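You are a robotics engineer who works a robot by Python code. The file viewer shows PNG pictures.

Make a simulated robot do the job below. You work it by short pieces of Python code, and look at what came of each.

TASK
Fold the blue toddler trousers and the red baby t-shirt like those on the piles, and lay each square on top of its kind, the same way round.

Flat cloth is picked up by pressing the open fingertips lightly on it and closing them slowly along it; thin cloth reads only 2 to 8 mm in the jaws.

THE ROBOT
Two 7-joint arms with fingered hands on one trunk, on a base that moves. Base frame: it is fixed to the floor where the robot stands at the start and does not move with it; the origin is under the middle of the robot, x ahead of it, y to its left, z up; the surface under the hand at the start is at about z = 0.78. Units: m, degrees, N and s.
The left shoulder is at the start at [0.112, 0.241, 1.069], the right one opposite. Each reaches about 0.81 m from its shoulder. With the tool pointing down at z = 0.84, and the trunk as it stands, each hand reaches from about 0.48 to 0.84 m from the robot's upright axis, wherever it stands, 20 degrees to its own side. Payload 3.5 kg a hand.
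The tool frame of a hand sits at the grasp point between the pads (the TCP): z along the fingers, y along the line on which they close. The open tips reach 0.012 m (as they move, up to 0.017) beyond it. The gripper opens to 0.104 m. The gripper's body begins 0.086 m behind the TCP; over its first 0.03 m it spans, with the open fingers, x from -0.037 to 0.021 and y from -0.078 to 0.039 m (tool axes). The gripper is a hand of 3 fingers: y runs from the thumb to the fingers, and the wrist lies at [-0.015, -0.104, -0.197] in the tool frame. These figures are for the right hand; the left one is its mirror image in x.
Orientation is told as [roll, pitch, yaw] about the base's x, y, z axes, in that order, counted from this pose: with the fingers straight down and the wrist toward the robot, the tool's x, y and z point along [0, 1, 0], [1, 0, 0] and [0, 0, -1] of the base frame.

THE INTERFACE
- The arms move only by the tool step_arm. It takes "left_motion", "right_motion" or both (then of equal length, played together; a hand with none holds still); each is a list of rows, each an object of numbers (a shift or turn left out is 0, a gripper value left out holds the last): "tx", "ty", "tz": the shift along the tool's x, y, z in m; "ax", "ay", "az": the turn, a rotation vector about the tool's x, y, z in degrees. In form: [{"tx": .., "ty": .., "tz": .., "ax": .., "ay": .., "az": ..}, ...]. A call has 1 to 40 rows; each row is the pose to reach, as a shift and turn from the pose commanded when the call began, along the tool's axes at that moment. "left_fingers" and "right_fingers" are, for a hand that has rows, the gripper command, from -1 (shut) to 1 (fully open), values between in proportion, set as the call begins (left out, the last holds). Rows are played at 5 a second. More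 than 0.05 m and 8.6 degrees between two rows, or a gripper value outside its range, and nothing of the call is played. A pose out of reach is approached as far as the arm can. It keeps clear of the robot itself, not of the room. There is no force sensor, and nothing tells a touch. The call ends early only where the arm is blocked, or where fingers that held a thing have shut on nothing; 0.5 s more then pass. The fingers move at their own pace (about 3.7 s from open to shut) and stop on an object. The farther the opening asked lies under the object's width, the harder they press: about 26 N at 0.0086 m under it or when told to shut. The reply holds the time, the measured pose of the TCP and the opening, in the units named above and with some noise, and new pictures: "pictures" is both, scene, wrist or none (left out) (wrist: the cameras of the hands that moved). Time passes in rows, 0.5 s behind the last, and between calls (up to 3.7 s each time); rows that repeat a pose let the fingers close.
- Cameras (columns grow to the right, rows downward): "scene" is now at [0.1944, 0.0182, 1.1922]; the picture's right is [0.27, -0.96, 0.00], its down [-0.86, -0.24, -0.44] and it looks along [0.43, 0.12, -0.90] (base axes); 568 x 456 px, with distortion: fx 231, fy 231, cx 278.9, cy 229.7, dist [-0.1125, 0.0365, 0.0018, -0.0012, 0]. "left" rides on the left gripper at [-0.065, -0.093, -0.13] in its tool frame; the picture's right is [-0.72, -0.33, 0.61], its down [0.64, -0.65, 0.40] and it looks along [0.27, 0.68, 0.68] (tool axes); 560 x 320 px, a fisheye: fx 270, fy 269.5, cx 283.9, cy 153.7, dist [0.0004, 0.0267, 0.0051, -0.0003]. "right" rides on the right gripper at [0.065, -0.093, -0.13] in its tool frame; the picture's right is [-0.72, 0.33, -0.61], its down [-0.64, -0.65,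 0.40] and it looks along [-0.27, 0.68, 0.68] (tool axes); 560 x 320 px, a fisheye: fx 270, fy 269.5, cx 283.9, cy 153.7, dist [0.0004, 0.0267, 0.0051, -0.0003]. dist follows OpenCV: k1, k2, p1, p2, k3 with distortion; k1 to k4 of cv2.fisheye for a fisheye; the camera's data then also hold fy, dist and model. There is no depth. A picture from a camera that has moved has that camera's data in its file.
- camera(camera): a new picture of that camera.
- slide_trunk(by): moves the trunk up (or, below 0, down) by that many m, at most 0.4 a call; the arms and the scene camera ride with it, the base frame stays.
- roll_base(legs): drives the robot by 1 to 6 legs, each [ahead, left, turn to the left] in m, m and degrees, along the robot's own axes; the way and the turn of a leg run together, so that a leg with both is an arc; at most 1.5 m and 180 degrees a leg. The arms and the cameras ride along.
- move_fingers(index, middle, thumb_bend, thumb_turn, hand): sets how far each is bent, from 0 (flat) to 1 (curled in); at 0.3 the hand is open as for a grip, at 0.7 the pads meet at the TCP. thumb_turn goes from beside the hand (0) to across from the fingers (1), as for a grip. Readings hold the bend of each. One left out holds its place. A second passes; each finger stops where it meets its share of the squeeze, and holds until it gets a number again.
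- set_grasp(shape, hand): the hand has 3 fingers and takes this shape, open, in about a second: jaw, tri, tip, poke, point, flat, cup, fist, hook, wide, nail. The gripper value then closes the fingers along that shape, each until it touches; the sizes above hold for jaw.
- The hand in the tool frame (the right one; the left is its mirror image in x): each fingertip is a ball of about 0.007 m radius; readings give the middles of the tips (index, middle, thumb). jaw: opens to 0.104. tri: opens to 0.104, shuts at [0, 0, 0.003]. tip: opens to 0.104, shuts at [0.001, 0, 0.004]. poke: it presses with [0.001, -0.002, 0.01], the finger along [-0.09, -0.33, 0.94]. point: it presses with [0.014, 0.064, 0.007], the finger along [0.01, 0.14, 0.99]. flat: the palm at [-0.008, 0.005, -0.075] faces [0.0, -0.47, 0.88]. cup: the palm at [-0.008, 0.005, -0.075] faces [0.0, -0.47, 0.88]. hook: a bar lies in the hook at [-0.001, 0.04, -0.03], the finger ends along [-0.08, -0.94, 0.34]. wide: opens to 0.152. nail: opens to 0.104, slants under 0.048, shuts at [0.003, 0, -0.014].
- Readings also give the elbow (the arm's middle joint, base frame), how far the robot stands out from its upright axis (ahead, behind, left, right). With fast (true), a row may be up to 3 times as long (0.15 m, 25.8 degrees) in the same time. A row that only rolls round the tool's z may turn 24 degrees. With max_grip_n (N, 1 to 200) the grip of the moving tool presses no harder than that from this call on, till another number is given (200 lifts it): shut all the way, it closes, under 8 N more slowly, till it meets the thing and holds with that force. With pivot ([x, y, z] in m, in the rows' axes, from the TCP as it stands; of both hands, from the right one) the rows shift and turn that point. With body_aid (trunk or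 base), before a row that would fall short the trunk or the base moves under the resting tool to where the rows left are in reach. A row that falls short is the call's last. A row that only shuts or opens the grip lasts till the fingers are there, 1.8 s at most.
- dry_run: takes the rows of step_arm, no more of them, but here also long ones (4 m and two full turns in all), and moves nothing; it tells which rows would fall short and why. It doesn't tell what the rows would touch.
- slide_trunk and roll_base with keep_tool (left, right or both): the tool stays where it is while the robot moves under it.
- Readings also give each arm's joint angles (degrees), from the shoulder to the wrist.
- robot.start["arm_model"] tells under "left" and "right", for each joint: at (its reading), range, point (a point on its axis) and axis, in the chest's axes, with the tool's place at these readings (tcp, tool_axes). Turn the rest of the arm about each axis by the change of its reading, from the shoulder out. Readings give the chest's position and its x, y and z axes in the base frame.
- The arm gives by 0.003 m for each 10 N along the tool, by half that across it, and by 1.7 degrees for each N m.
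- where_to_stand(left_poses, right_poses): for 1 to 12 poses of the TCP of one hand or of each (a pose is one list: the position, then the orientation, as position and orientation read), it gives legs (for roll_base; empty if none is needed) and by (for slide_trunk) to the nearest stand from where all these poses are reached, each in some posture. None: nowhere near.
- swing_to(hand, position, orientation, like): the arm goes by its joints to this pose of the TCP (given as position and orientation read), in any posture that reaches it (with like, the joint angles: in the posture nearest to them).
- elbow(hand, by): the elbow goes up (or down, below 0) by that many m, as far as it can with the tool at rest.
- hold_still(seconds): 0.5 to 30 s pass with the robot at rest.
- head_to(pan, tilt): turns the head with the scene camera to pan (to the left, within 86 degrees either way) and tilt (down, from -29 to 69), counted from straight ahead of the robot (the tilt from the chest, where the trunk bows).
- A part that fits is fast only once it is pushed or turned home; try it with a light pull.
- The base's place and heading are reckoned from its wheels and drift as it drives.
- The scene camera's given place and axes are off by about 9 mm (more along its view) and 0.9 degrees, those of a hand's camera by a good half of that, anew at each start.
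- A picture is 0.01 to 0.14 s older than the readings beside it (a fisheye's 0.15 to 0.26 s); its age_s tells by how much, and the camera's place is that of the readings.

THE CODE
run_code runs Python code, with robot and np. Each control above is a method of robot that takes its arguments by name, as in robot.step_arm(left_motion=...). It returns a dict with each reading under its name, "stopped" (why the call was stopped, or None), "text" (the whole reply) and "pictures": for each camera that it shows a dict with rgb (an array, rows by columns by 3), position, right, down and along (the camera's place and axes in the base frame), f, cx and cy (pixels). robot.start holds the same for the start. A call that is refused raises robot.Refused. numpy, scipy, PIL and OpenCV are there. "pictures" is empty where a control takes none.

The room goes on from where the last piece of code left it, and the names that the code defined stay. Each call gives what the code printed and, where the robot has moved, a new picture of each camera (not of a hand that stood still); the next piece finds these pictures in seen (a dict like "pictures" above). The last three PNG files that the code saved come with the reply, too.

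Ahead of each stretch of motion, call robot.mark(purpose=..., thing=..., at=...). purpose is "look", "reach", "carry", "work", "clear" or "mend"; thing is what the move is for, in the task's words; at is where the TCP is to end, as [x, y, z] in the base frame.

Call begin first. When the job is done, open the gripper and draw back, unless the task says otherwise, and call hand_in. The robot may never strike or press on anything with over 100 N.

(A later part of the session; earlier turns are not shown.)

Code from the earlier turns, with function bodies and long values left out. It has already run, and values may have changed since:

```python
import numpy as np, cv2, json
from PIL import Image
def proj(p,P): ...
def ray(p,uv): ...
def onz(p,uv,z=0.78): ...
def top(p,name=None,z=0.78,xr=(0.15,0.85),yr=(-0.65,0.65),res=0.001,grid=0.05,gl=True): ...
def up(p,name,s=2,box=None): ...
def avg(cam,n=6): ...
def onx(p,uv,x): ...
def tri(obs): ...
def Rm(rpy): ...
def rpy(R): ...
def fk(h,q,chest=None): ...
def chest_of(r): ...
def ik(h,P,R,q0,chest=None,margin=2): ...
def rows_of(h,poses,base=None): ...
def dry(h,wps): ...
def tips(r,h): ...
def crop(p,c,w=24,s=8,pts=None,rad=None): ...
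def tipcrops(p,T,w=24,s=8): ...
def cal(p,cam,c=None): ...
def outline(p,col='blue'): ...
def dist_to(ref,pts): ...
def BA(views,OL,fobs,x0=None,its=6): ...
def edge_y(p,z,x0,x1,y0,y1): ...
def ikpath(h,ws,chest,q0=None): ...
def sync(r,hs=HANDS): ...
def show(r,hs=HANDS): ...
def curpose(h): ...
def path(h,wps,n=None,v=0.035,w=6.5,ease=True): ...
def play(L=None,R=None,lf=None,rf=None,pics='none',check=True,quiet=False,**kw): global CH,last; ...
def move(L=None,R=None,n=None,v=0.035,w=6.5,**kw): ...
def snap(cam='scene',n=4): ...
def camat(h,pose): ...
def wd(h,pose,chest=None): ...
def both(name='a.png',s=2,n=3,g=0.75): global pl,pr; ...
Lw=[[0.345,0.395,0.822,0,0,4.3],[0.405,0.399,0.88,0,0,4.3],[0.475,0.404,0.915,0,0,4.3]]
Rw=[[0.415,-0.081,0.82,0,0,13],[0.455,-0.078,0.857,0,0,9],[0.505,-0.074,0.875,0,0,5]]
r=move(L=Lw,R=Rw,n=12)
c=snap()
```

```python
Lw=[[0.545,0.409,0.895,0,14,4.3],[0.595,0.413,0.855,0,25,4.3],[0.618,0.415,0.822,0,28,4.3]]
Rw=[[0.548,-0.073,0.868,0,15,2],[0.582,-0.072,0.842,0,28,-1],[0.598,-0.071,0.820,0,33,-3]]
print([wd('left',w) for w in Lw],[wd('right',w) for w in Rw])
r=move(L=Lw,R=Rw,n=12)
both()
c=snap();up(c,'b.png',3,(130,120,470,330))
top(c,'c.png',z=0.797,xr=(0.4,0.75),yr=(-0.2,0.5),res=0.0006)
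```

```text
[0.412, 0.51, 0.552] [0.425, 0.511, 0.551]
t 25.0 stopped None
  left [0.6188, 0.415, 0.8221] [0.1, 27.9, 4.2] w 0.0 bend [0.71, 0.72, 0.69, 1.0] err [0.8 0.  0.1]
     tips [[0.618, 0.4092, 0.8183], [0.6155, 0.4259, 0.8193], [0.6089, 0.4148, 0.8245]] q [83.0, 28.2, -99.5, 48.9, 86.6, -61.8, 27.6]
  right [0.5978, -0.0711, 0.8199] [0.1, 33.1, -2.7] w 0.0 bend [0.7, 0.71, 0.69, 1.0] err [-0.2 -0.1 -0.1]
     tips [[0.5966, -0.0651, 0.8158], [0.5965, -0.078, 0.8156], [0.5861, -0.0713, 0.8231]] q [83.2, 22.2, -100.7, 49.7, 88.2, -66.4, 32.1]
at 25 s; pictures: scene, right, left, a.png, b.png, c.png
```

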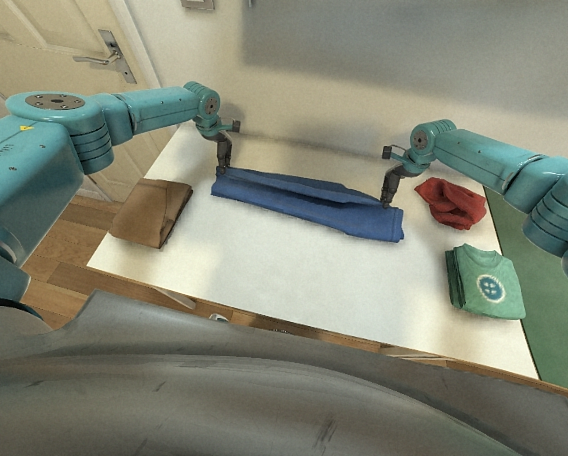

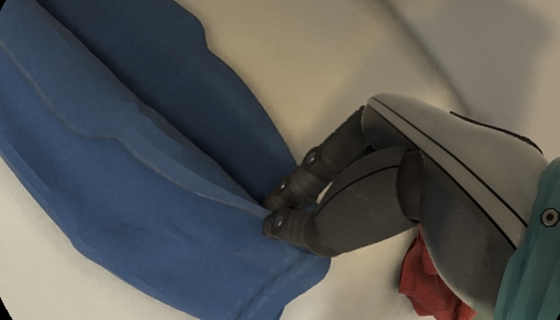

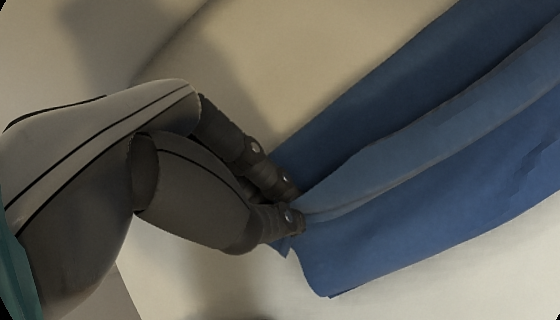

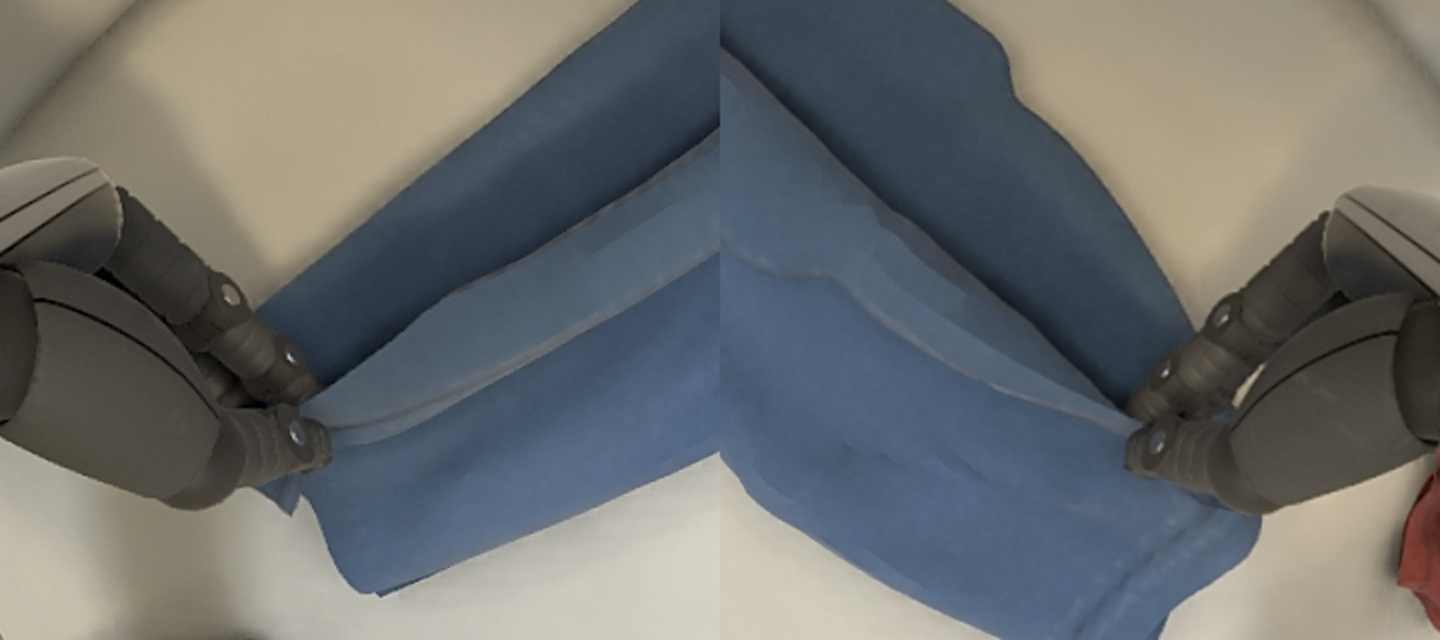

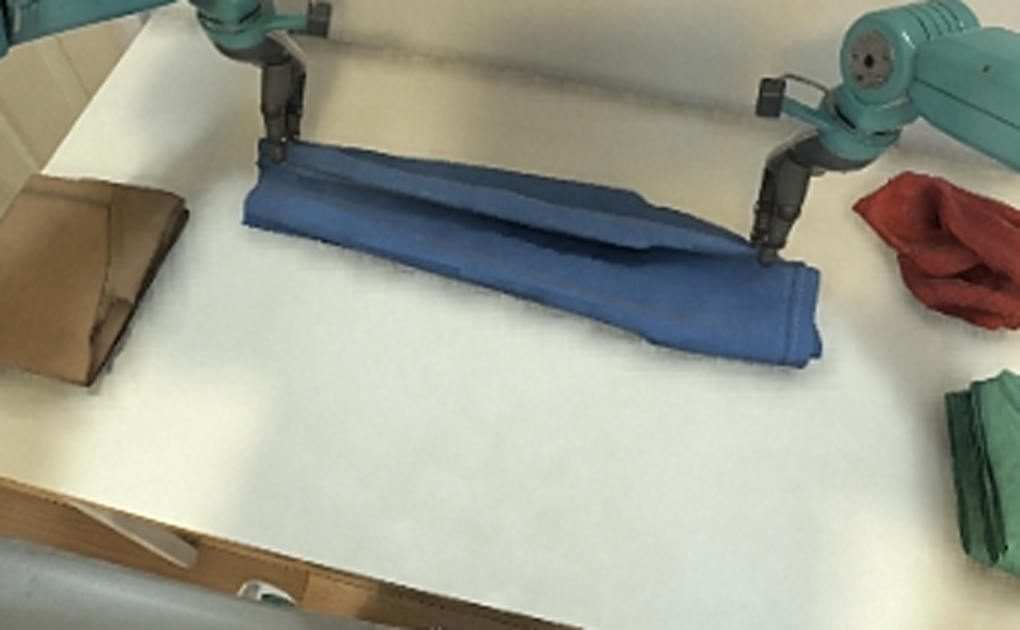

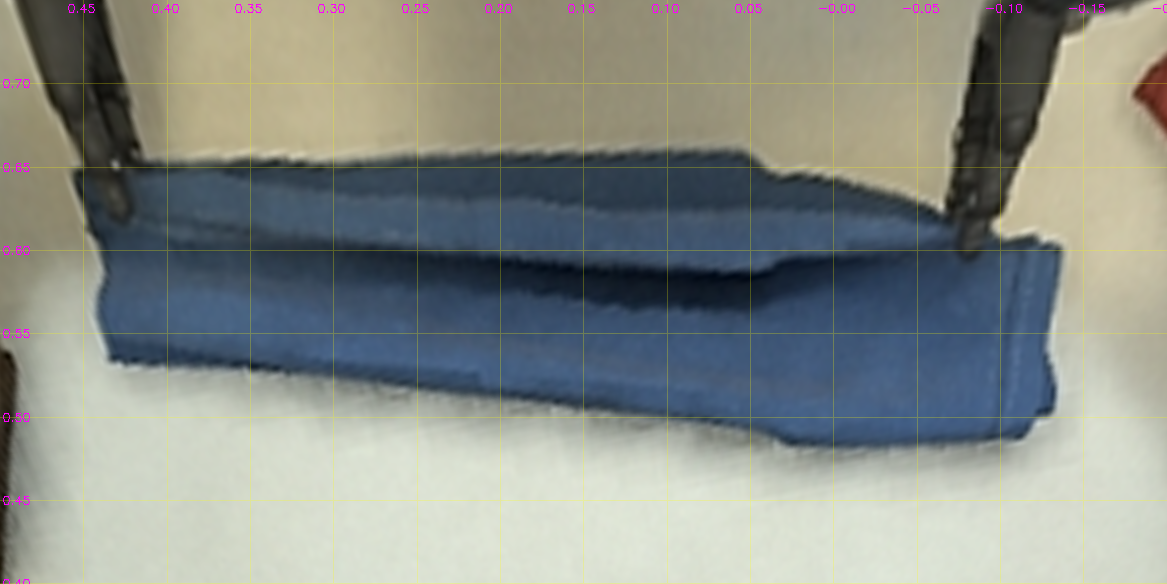

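```python
r=move(L=[[0.640,0.417,0.820,0,18,4.3]],R=[[0.618,-0.072,0.818,0,24,-3]],n=8,lf=-0.3,rf=-0.3)
both()
c=snap();up(c,'b.png',3,(130,120,470,330))
```

```text
t 27.3 stopped None
  left [0.6405, 0.417, 0.8204] [0.0, 18.0, 4.2] w 0.0343 bend [0.56, 0.56, 0.57, 1.0] err [0.5 0.  0.4]
     tips [[0.6635, 0.4128, 0.8088], [0.6621, 0.4297, 0.8092], [0.6155, 0.4154, 0.8252]] q [84.2, 31.8, -103.0, 56.9, 79.4, -51.6, 36.5]
  right [0.6179, -0.0726, 0.8181] [0.3, 23.9, -2.7] w 0.0374 bend [0.56, 0.56, 0.56, 1.0] err [-0.1 -0.6  0.1]
     tips [[0.6401, -0.0676, 0.8052], [0.6398, -0.0843, 0.8038], [0.5932, -0.0712, 0.8262]] q [85.0, 25.6, -104.5, 57.5, 82.5, -57.2, 39.9]
at 27 s; pictures: scene, right, left, a.png, b.png
```

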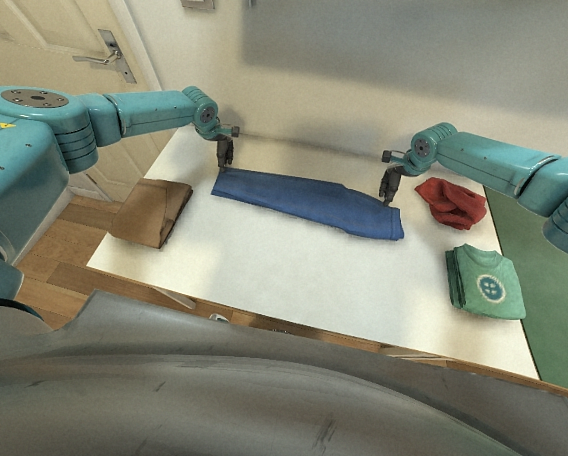

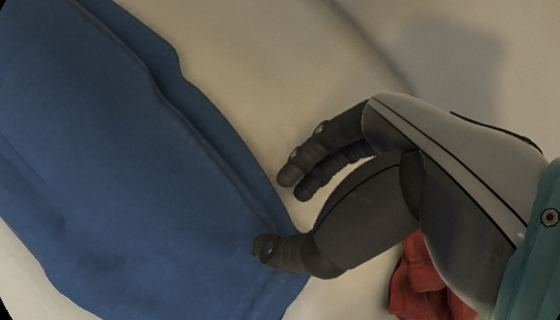

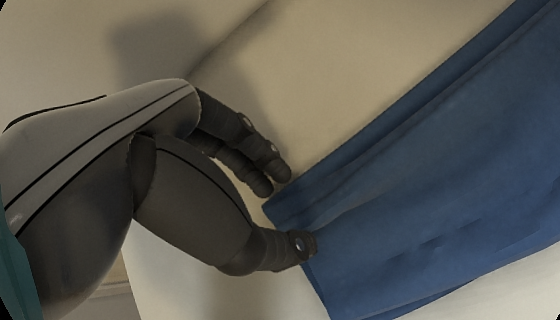

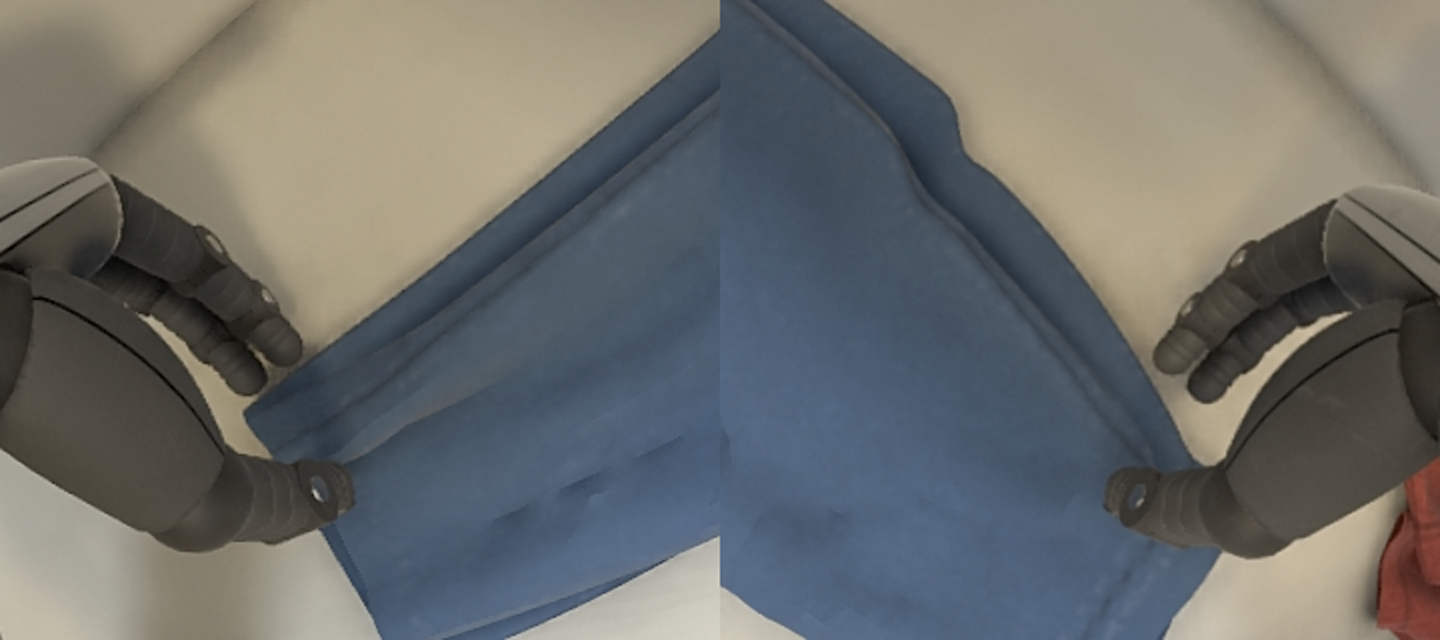

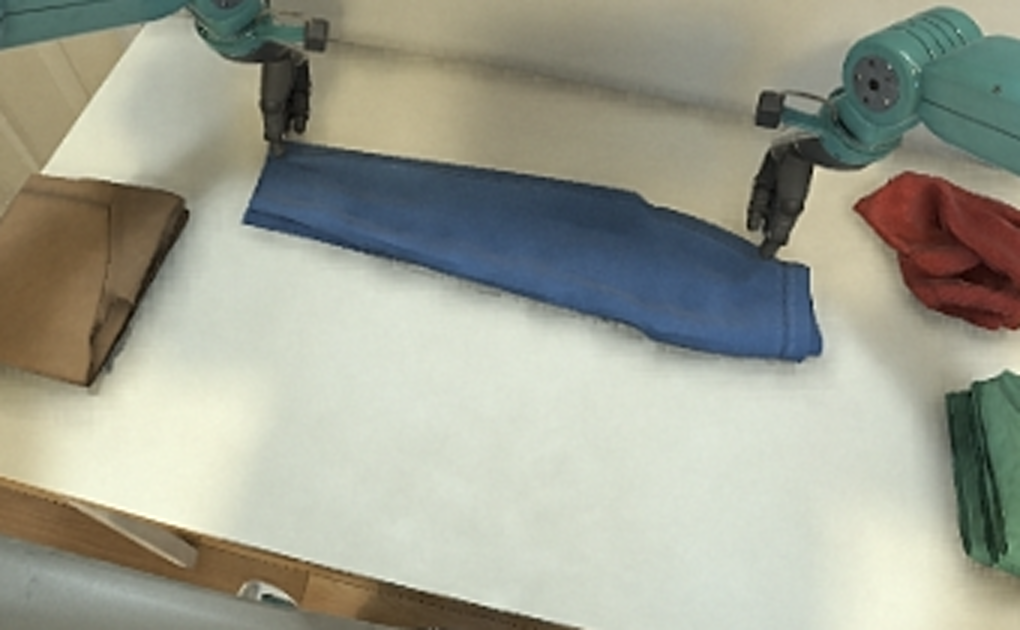

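```python
a=top(pl,None,z=0.80,xr=(0.48,0.70),yr=(0.25,0.50),res=0.0004,grid=0.02)
b=top(pr,None,z=0.80,xr=(0.46,0.68),yr=(-0.16,0.12),res=0.0004,grid=0.02)
Image.fromarray(np.hstack([a,b])).save('a.png')
robot.mark(purpose='reach',thing='hems of the blue toddler trousers',at=[0.59,0.42,0.795])
r=robot.slide_trunk(by=-0.115,keep_tool='both');last=r;CH=chest_of(r);show(r);sync(r);print(CH)
c=snap();top(c,'c.png',z=0.80,xr=(0.4,0.75),yr=(-0.2,0.5),res=0.0005)
```

```text
t 29.5 stopped None
  left [0.64, 0.4169, 0.8203] [0.0, 18.0, 4.2] w 0.0343 bend [0.56, 0.56, 0.57, 1.0] err [ 0.  -0.1  0.3]
     tips [[0.663, 0.4127, 0.8087], [0.6616, 0.4296, 0.8091], [0.615, 0.4153, 0.8251]] q [103.8, 44.8, -101.4, 82.7, 78.0, -65.4, 46.2]
  right [0.6178, -0.0728, 0.8181] [0.3, 24.0, -2.7] w 0.0374 bend [0.56, 0.56, 0.56, 1.0] err [-0.2 -0.8  0.1]
     tips [[0.64, -0.0678, 0.8052], [0.6397, -0.0845, 0.8038], [0.5931, -0.0714, 0.8263]] q [103.6, 37.7, -101.0, 82.9, 81.7, -70.6, 50.5]
(array([0.1129, 0.141 , 1.0996]), array([[ 9.736e-01,  7.000e-04,  2.284e-01],
       [-6.000e-04,  1.000e+00, -1.000e-04],
       [-2.284e-01,  0.000e+00,  9.736e-01]]))
at 30 s; pictures: scene, a.png, c.png
```

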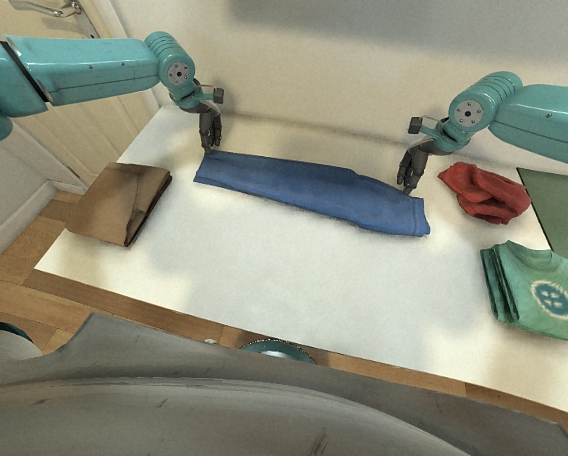

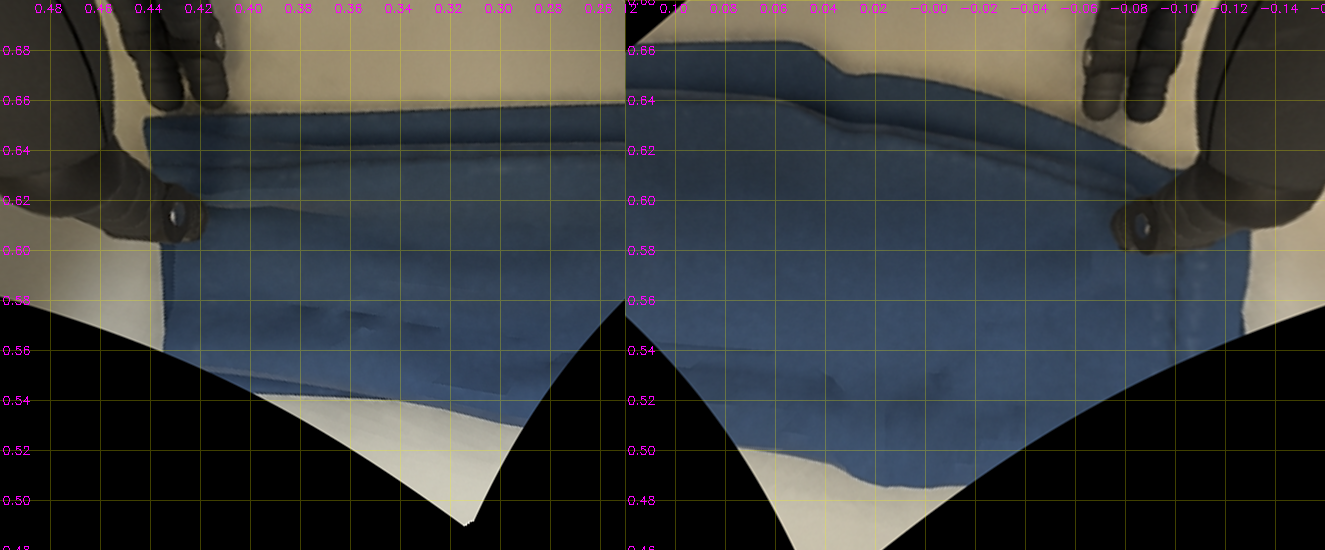

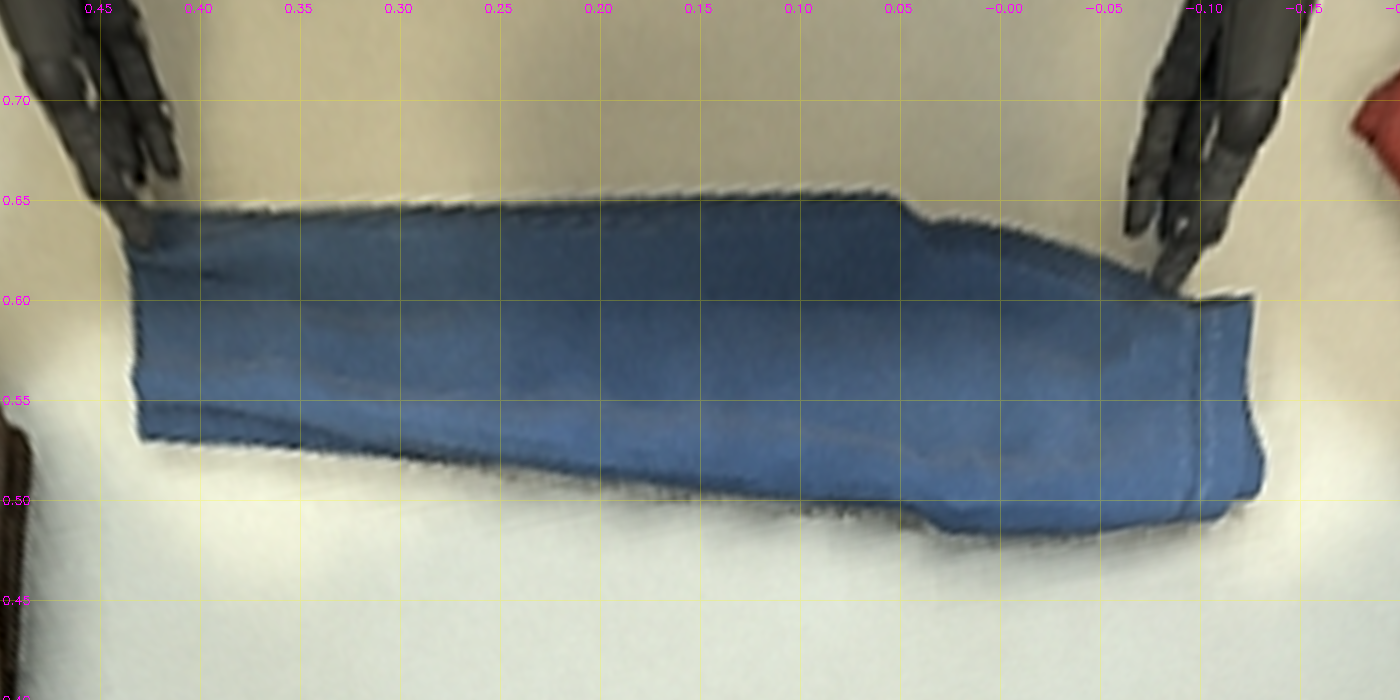

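```python
Lw=[[0.625,0.417,0.85,0,8,-30],[0.598,0.413,0.845,0,-2,-78],[0.594,0.412,0.816,0,-4,-90]]
Rw=[[0.60,-0.08,0.85,0,12,30],[0.556,-0.098,0.85,0,-2,78],[0.550,-0.102,0.835,0,-4,90]]
r=move(L=Lw,R=Rw,lf=0.0,rf=0.0,w=8)
both()
a=top(pl,None,z=0.795,xr=(0.48,0.70),yr=(0.25,0.50),res=0.0004,grid=0.02)
b=top(pr,None,z=0.80,xr=(0.46,0.68),yr=(-0.18,0.10),res=0.0004,grid=0.02)
Image.fromarray(np.hstack([a,b])).save('b.png')
```

```text
t 33.4 stopped None
  left [0.5943, 0.4118, 0.8161] [0.4, -4.2, -89.8] w 0.0491 bend [0.5, 0.5, 0.51, 1.0] err [ 0.3 -0.2  0.1]
     tips [[0.5885, 0.3788, 0.8136], [0.6058, 0.3783, 0.8145], [0.5938, 0.4457, 0.8102]] q [88.0, 50.7, -82.6, 70.6, 123.1, -71.2, -79.8]
  right [0.5496, -0.1016, 0.8354] [0.0, -4.0, 89.9] w 0.0508 bend [0.5, 0.5, 0.51, 1.0] err [-0.4  0.4  0.4]
     tips [[0.5433, -0.0689, 0.835], [0.5604, -0.0687, 0.8337], [0.5497, -0.1349, 0.8292]] q [90.6, 57.6, -85.4, 88.9, 121.5, -65.0, -69.3]
at 33 s; pictures: scene, right, left, a.png, b.png
```

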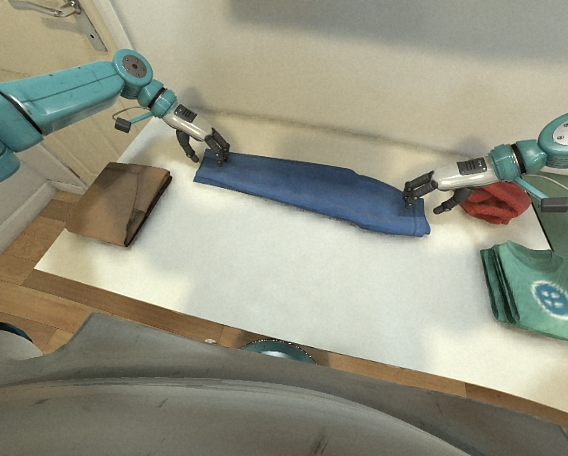

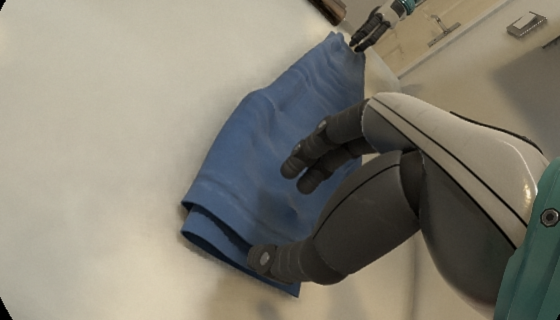

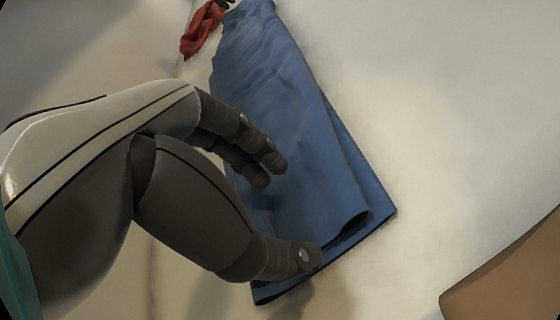

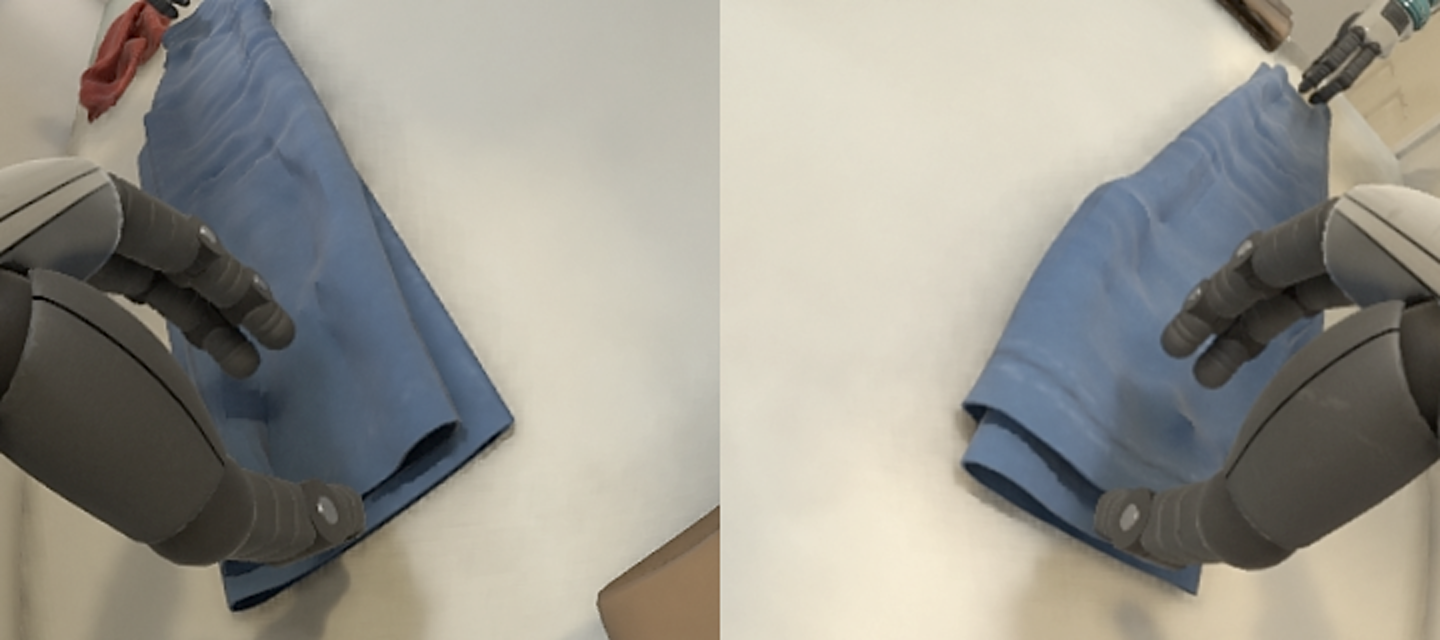

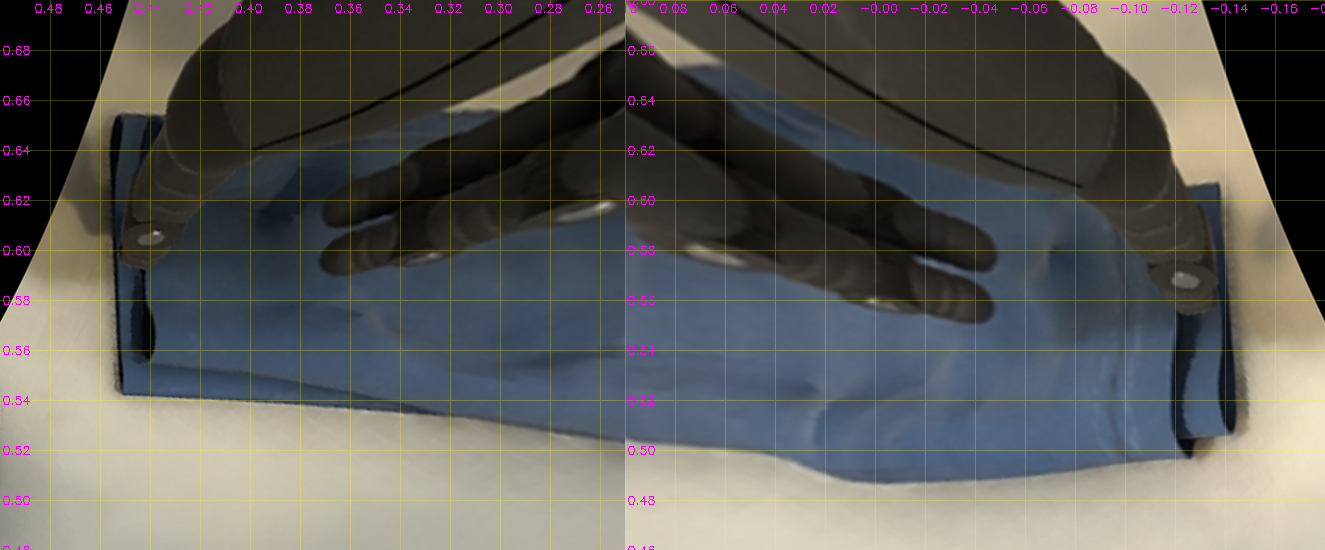

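```python
r=move(L=[[0.594,0.422,0.806,0,-3,-90],[0.594,0.422,0.7942,0,-3,-90]],n=4)
p1=snap('left',2)
r=play(L=path('left',[[0.594,0.394,0.7918,0,-3,-90]],n=9,ease=False),lf=-1)
p2=snap('left',2)
def side(ps,name='a.png',s=2,g=0.75,xs=(100,460)):
    im=np.hstack([p['rgb'][:,xs[0]:xs[1]] for p in ps]);im=(255*(im/255.)**g).astype(np.uint8)
    Image.fromarray(cv2.resize(im,None,fx=s,fy=s,interpolation=cv2.INTER_CUBIC)).save(name)
side([p1,p2])
```

```text
t 34.6 stopped None
  left [0.5943, 0.4219, 0.7949] [0.2, -3.2, -89.9] w 0.0491 bend [0.5, 0.5, 0.51, 1.0] err [ 0.3 -0.1  0.7]
     tips [[0.5885, 0.389, 0.7918], [0.6058, 0.3884, 0.7927], [0.5939, 0.4559, 0.7896]] q [87.4, 50.1, -85.2, 67.9, 124.0, -70.2, -83.0]
t 36.8 stopped None
  left [0.5947, 0.3933, 0.7959] [0.4, -3.3, -89.8] w 0.0 bend [0.68, 0.7, 0.7, 1.0] err [ 0.7 -0.7  4.1]
     tips [[0.589, 0.3885, 0.791], [0.6049, 0.3881, 0.792], [0.5942, 0.4074, 0.7915]] q [87.2, 48.6, -84.9, 71.1, 122.3, -67.5, -78.8]
at 37 s; pictures: scene, left, a.png
```

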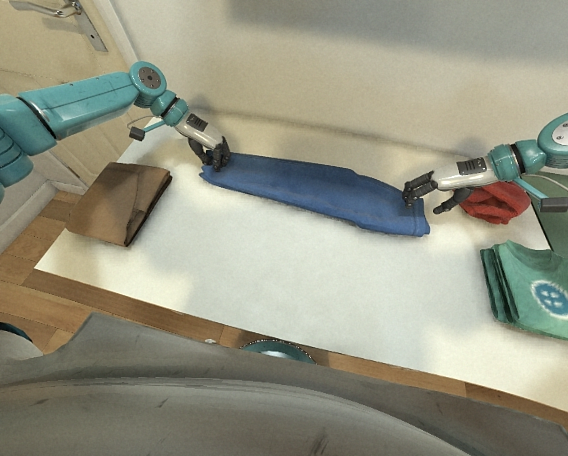

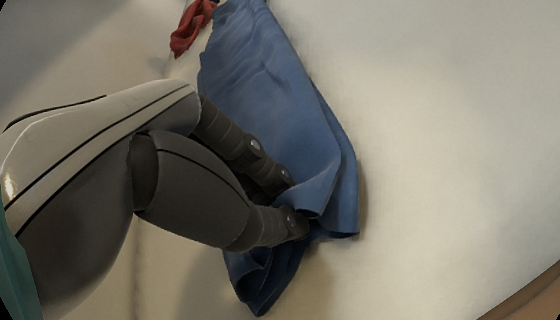

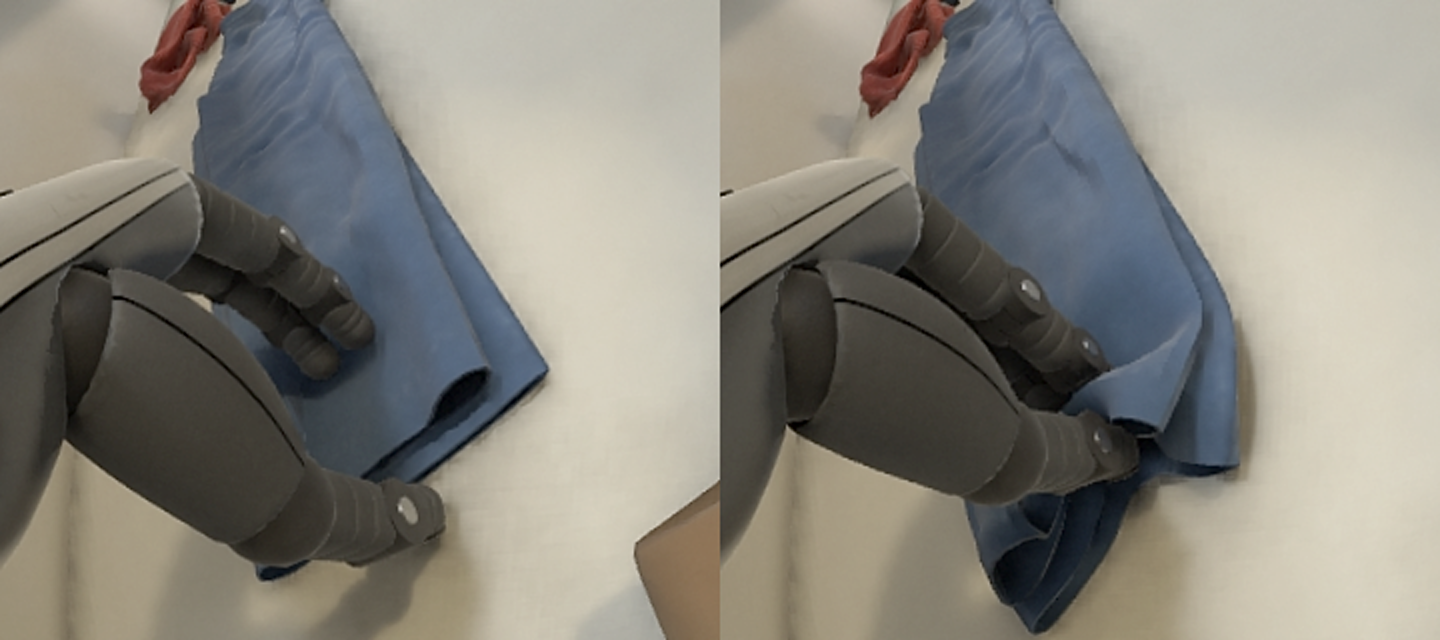

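```python
robot.mark(purpose='work',thing='fold the hems of the blue toddler trousers in',at=[0.59,0.215,0.83])
r=move(L=[[0.594,0.385,0.825,0,0,-90],[0.593,0.352,0.865,0,6,-90],[0.592,0.31,0.885,0,14,-90]],n=9)
p1=snap('left',2);side([p1],xs=(100,560))
c=snap();up(c,'b.png',4,(140,90,380,260))
```

```text
t 39.1 stopped None
  left [0.5919, 0.3096, 0.8843] [0.1, 14.1, -90.1] w 0.0 bend [0.7, 0.71, 0.7, 1.0] err [-0.1 -0.4 -0.7]
     tips [[0.5863, 0.3075, 0.8797], [0.6043, 0.3055, 0.8796], [0.5921, 0.3214, 0.8838]] q [105.5, 37.0, -92.7, 82.2, 108.7, -73.0, -47.6]
at 39 s; pictures: scene, left, a.png, b.png
```

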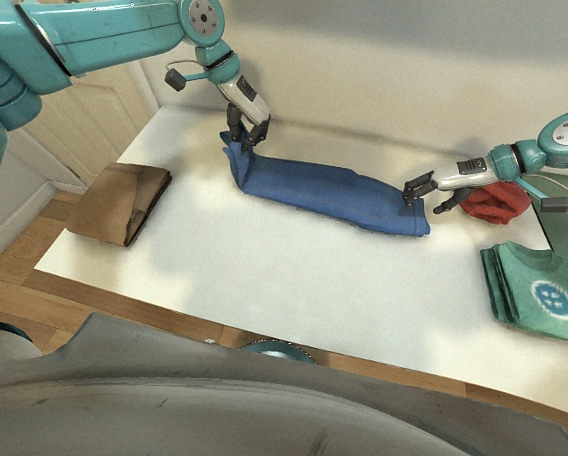

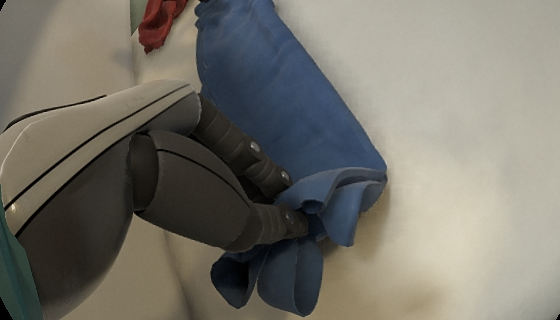

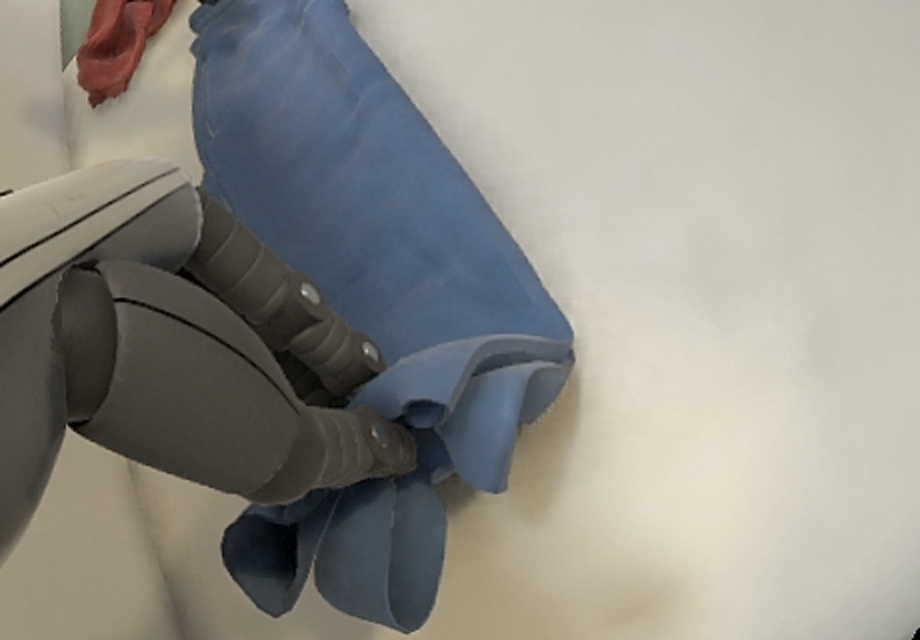

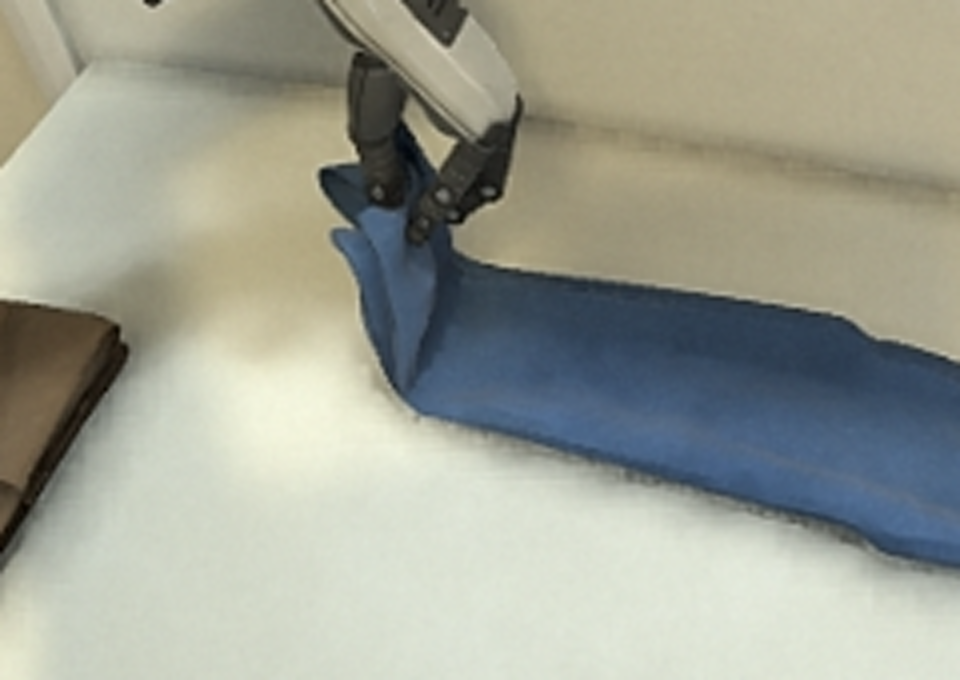

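```python
r=move(L=[[0.590,0.262,0.875,0,27,-90],[0.588,0.225,0.852,0,38,-90],[0.587,0.208,0.832,0,42,-90]],n=9)
p1=snap('left',2);side([p1],xs=(100,560))
c=snap();up(c,'b.png',4,(170,90,450,260))
top(c,'c.png',z=0.805,xr=(0.42,0.72),yr=(-0.2,0.4),res=0.0005)
```

```text
t 41.4 stopped None
  left [0.588, 0.2076, 0.8318] [0.3, 41.9, -89.7] w 0.0 bend [0.7, 0.71, 0.7, 1.0] err [ 1.  -0.4 -0.2]
     tips [[0.5824, 0.2078, 0.8267], [0.6005, 0.2075, 0.8256], [0.5882, 0.2183, 0.8368]] q [105.8, 3.5, -105.1, 63.1, 96.5, -82.0, -31.0]
at 42 s; pictures: scene, left, a.png, b.png, c.png
```

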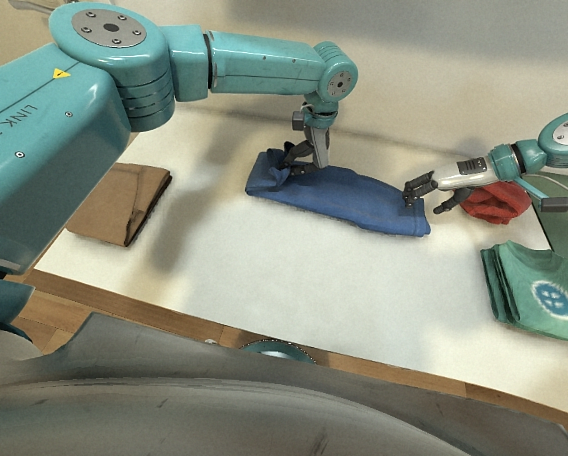

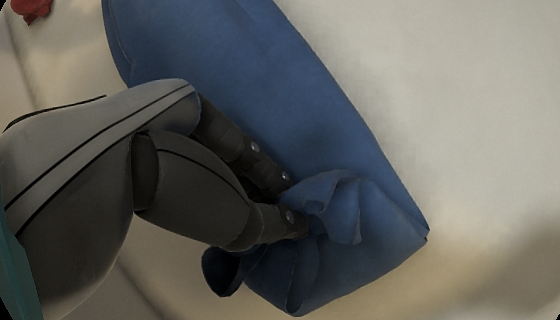

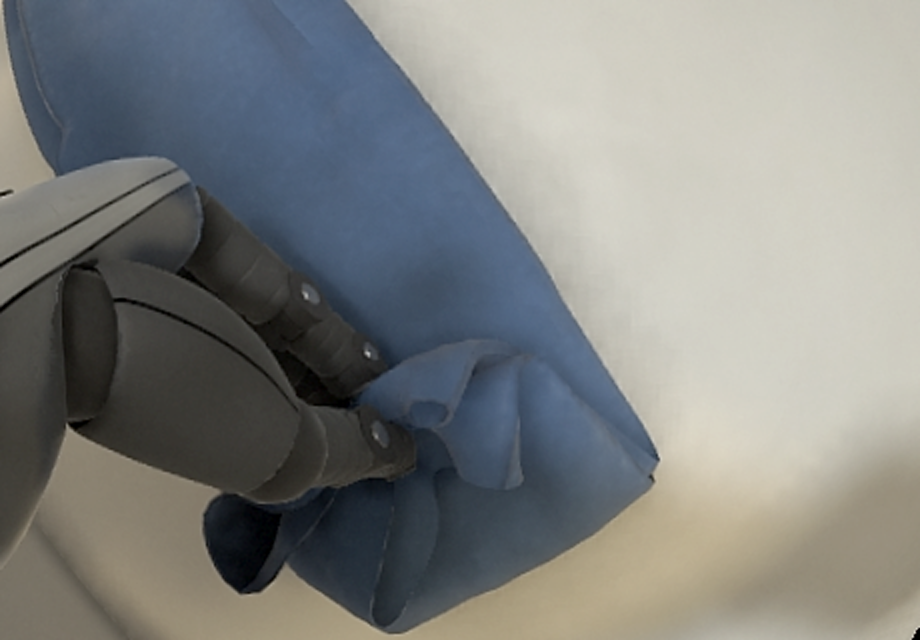

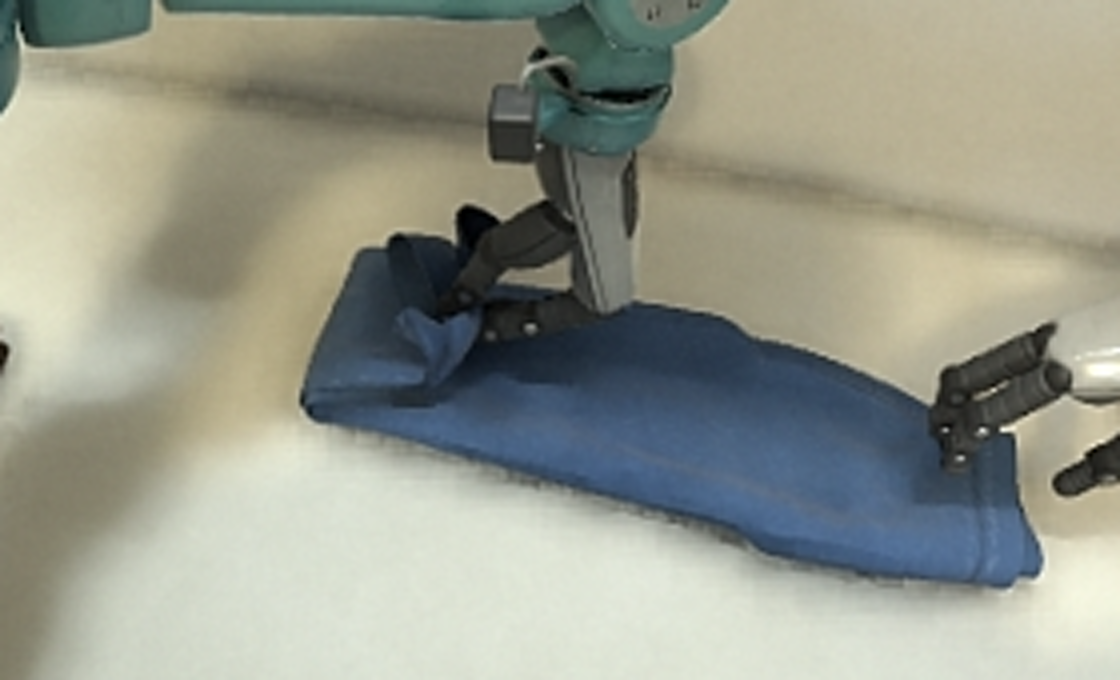

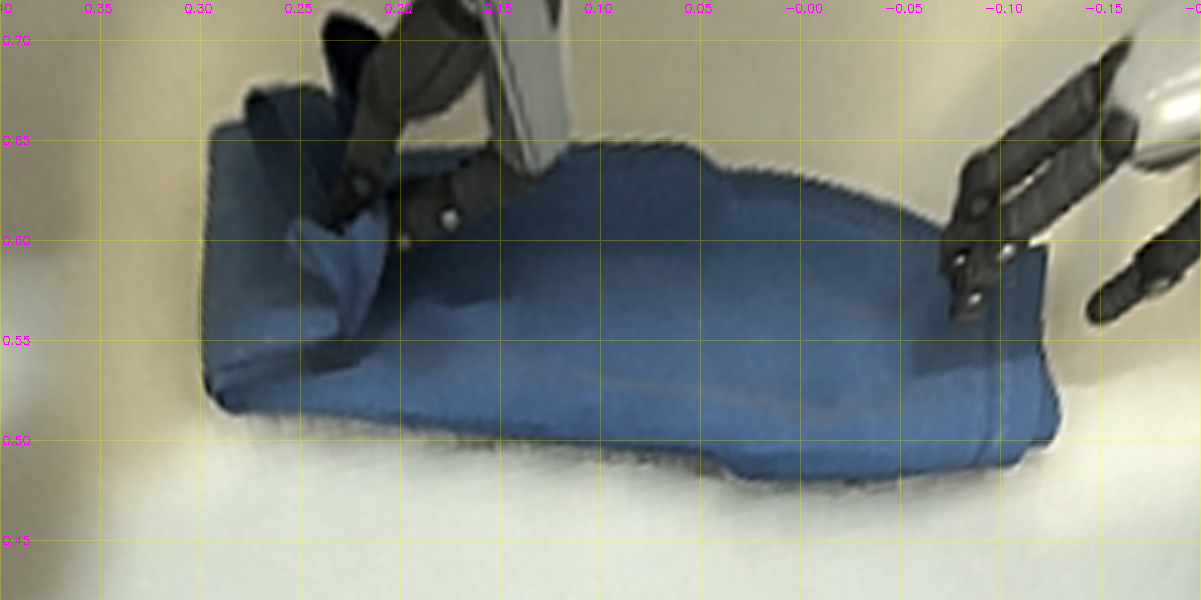

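```python
r=move(L=[[0.587,0.172,0.830,0,28,-90]],n=8,lf=-0.3)
p1=snap('left',2);side([p1],xs=(100,560))
c=snap();up(c,'b.png',4,(170,90,450,260))
```

```text
t 43.6 stopped None
  left [0.587, 0.1723, 0.8299] [-0.1, 28.1, -89.9] w 0.0381 bend [0.56, 0.56, 0.55, 1.0] err [ 0.   0.3 -0.1]
     tips [[0.5816, 0.1519, 0.8137], [0.5978, 0.1503, 0.8157], [0.5871, 0.197, 0.8403]] q [103.1, 7.5, -98.8, 66.5, 98.3, -74.4, -32.1]
at 44 s; pictures: scene, left, a.png, b.png
```

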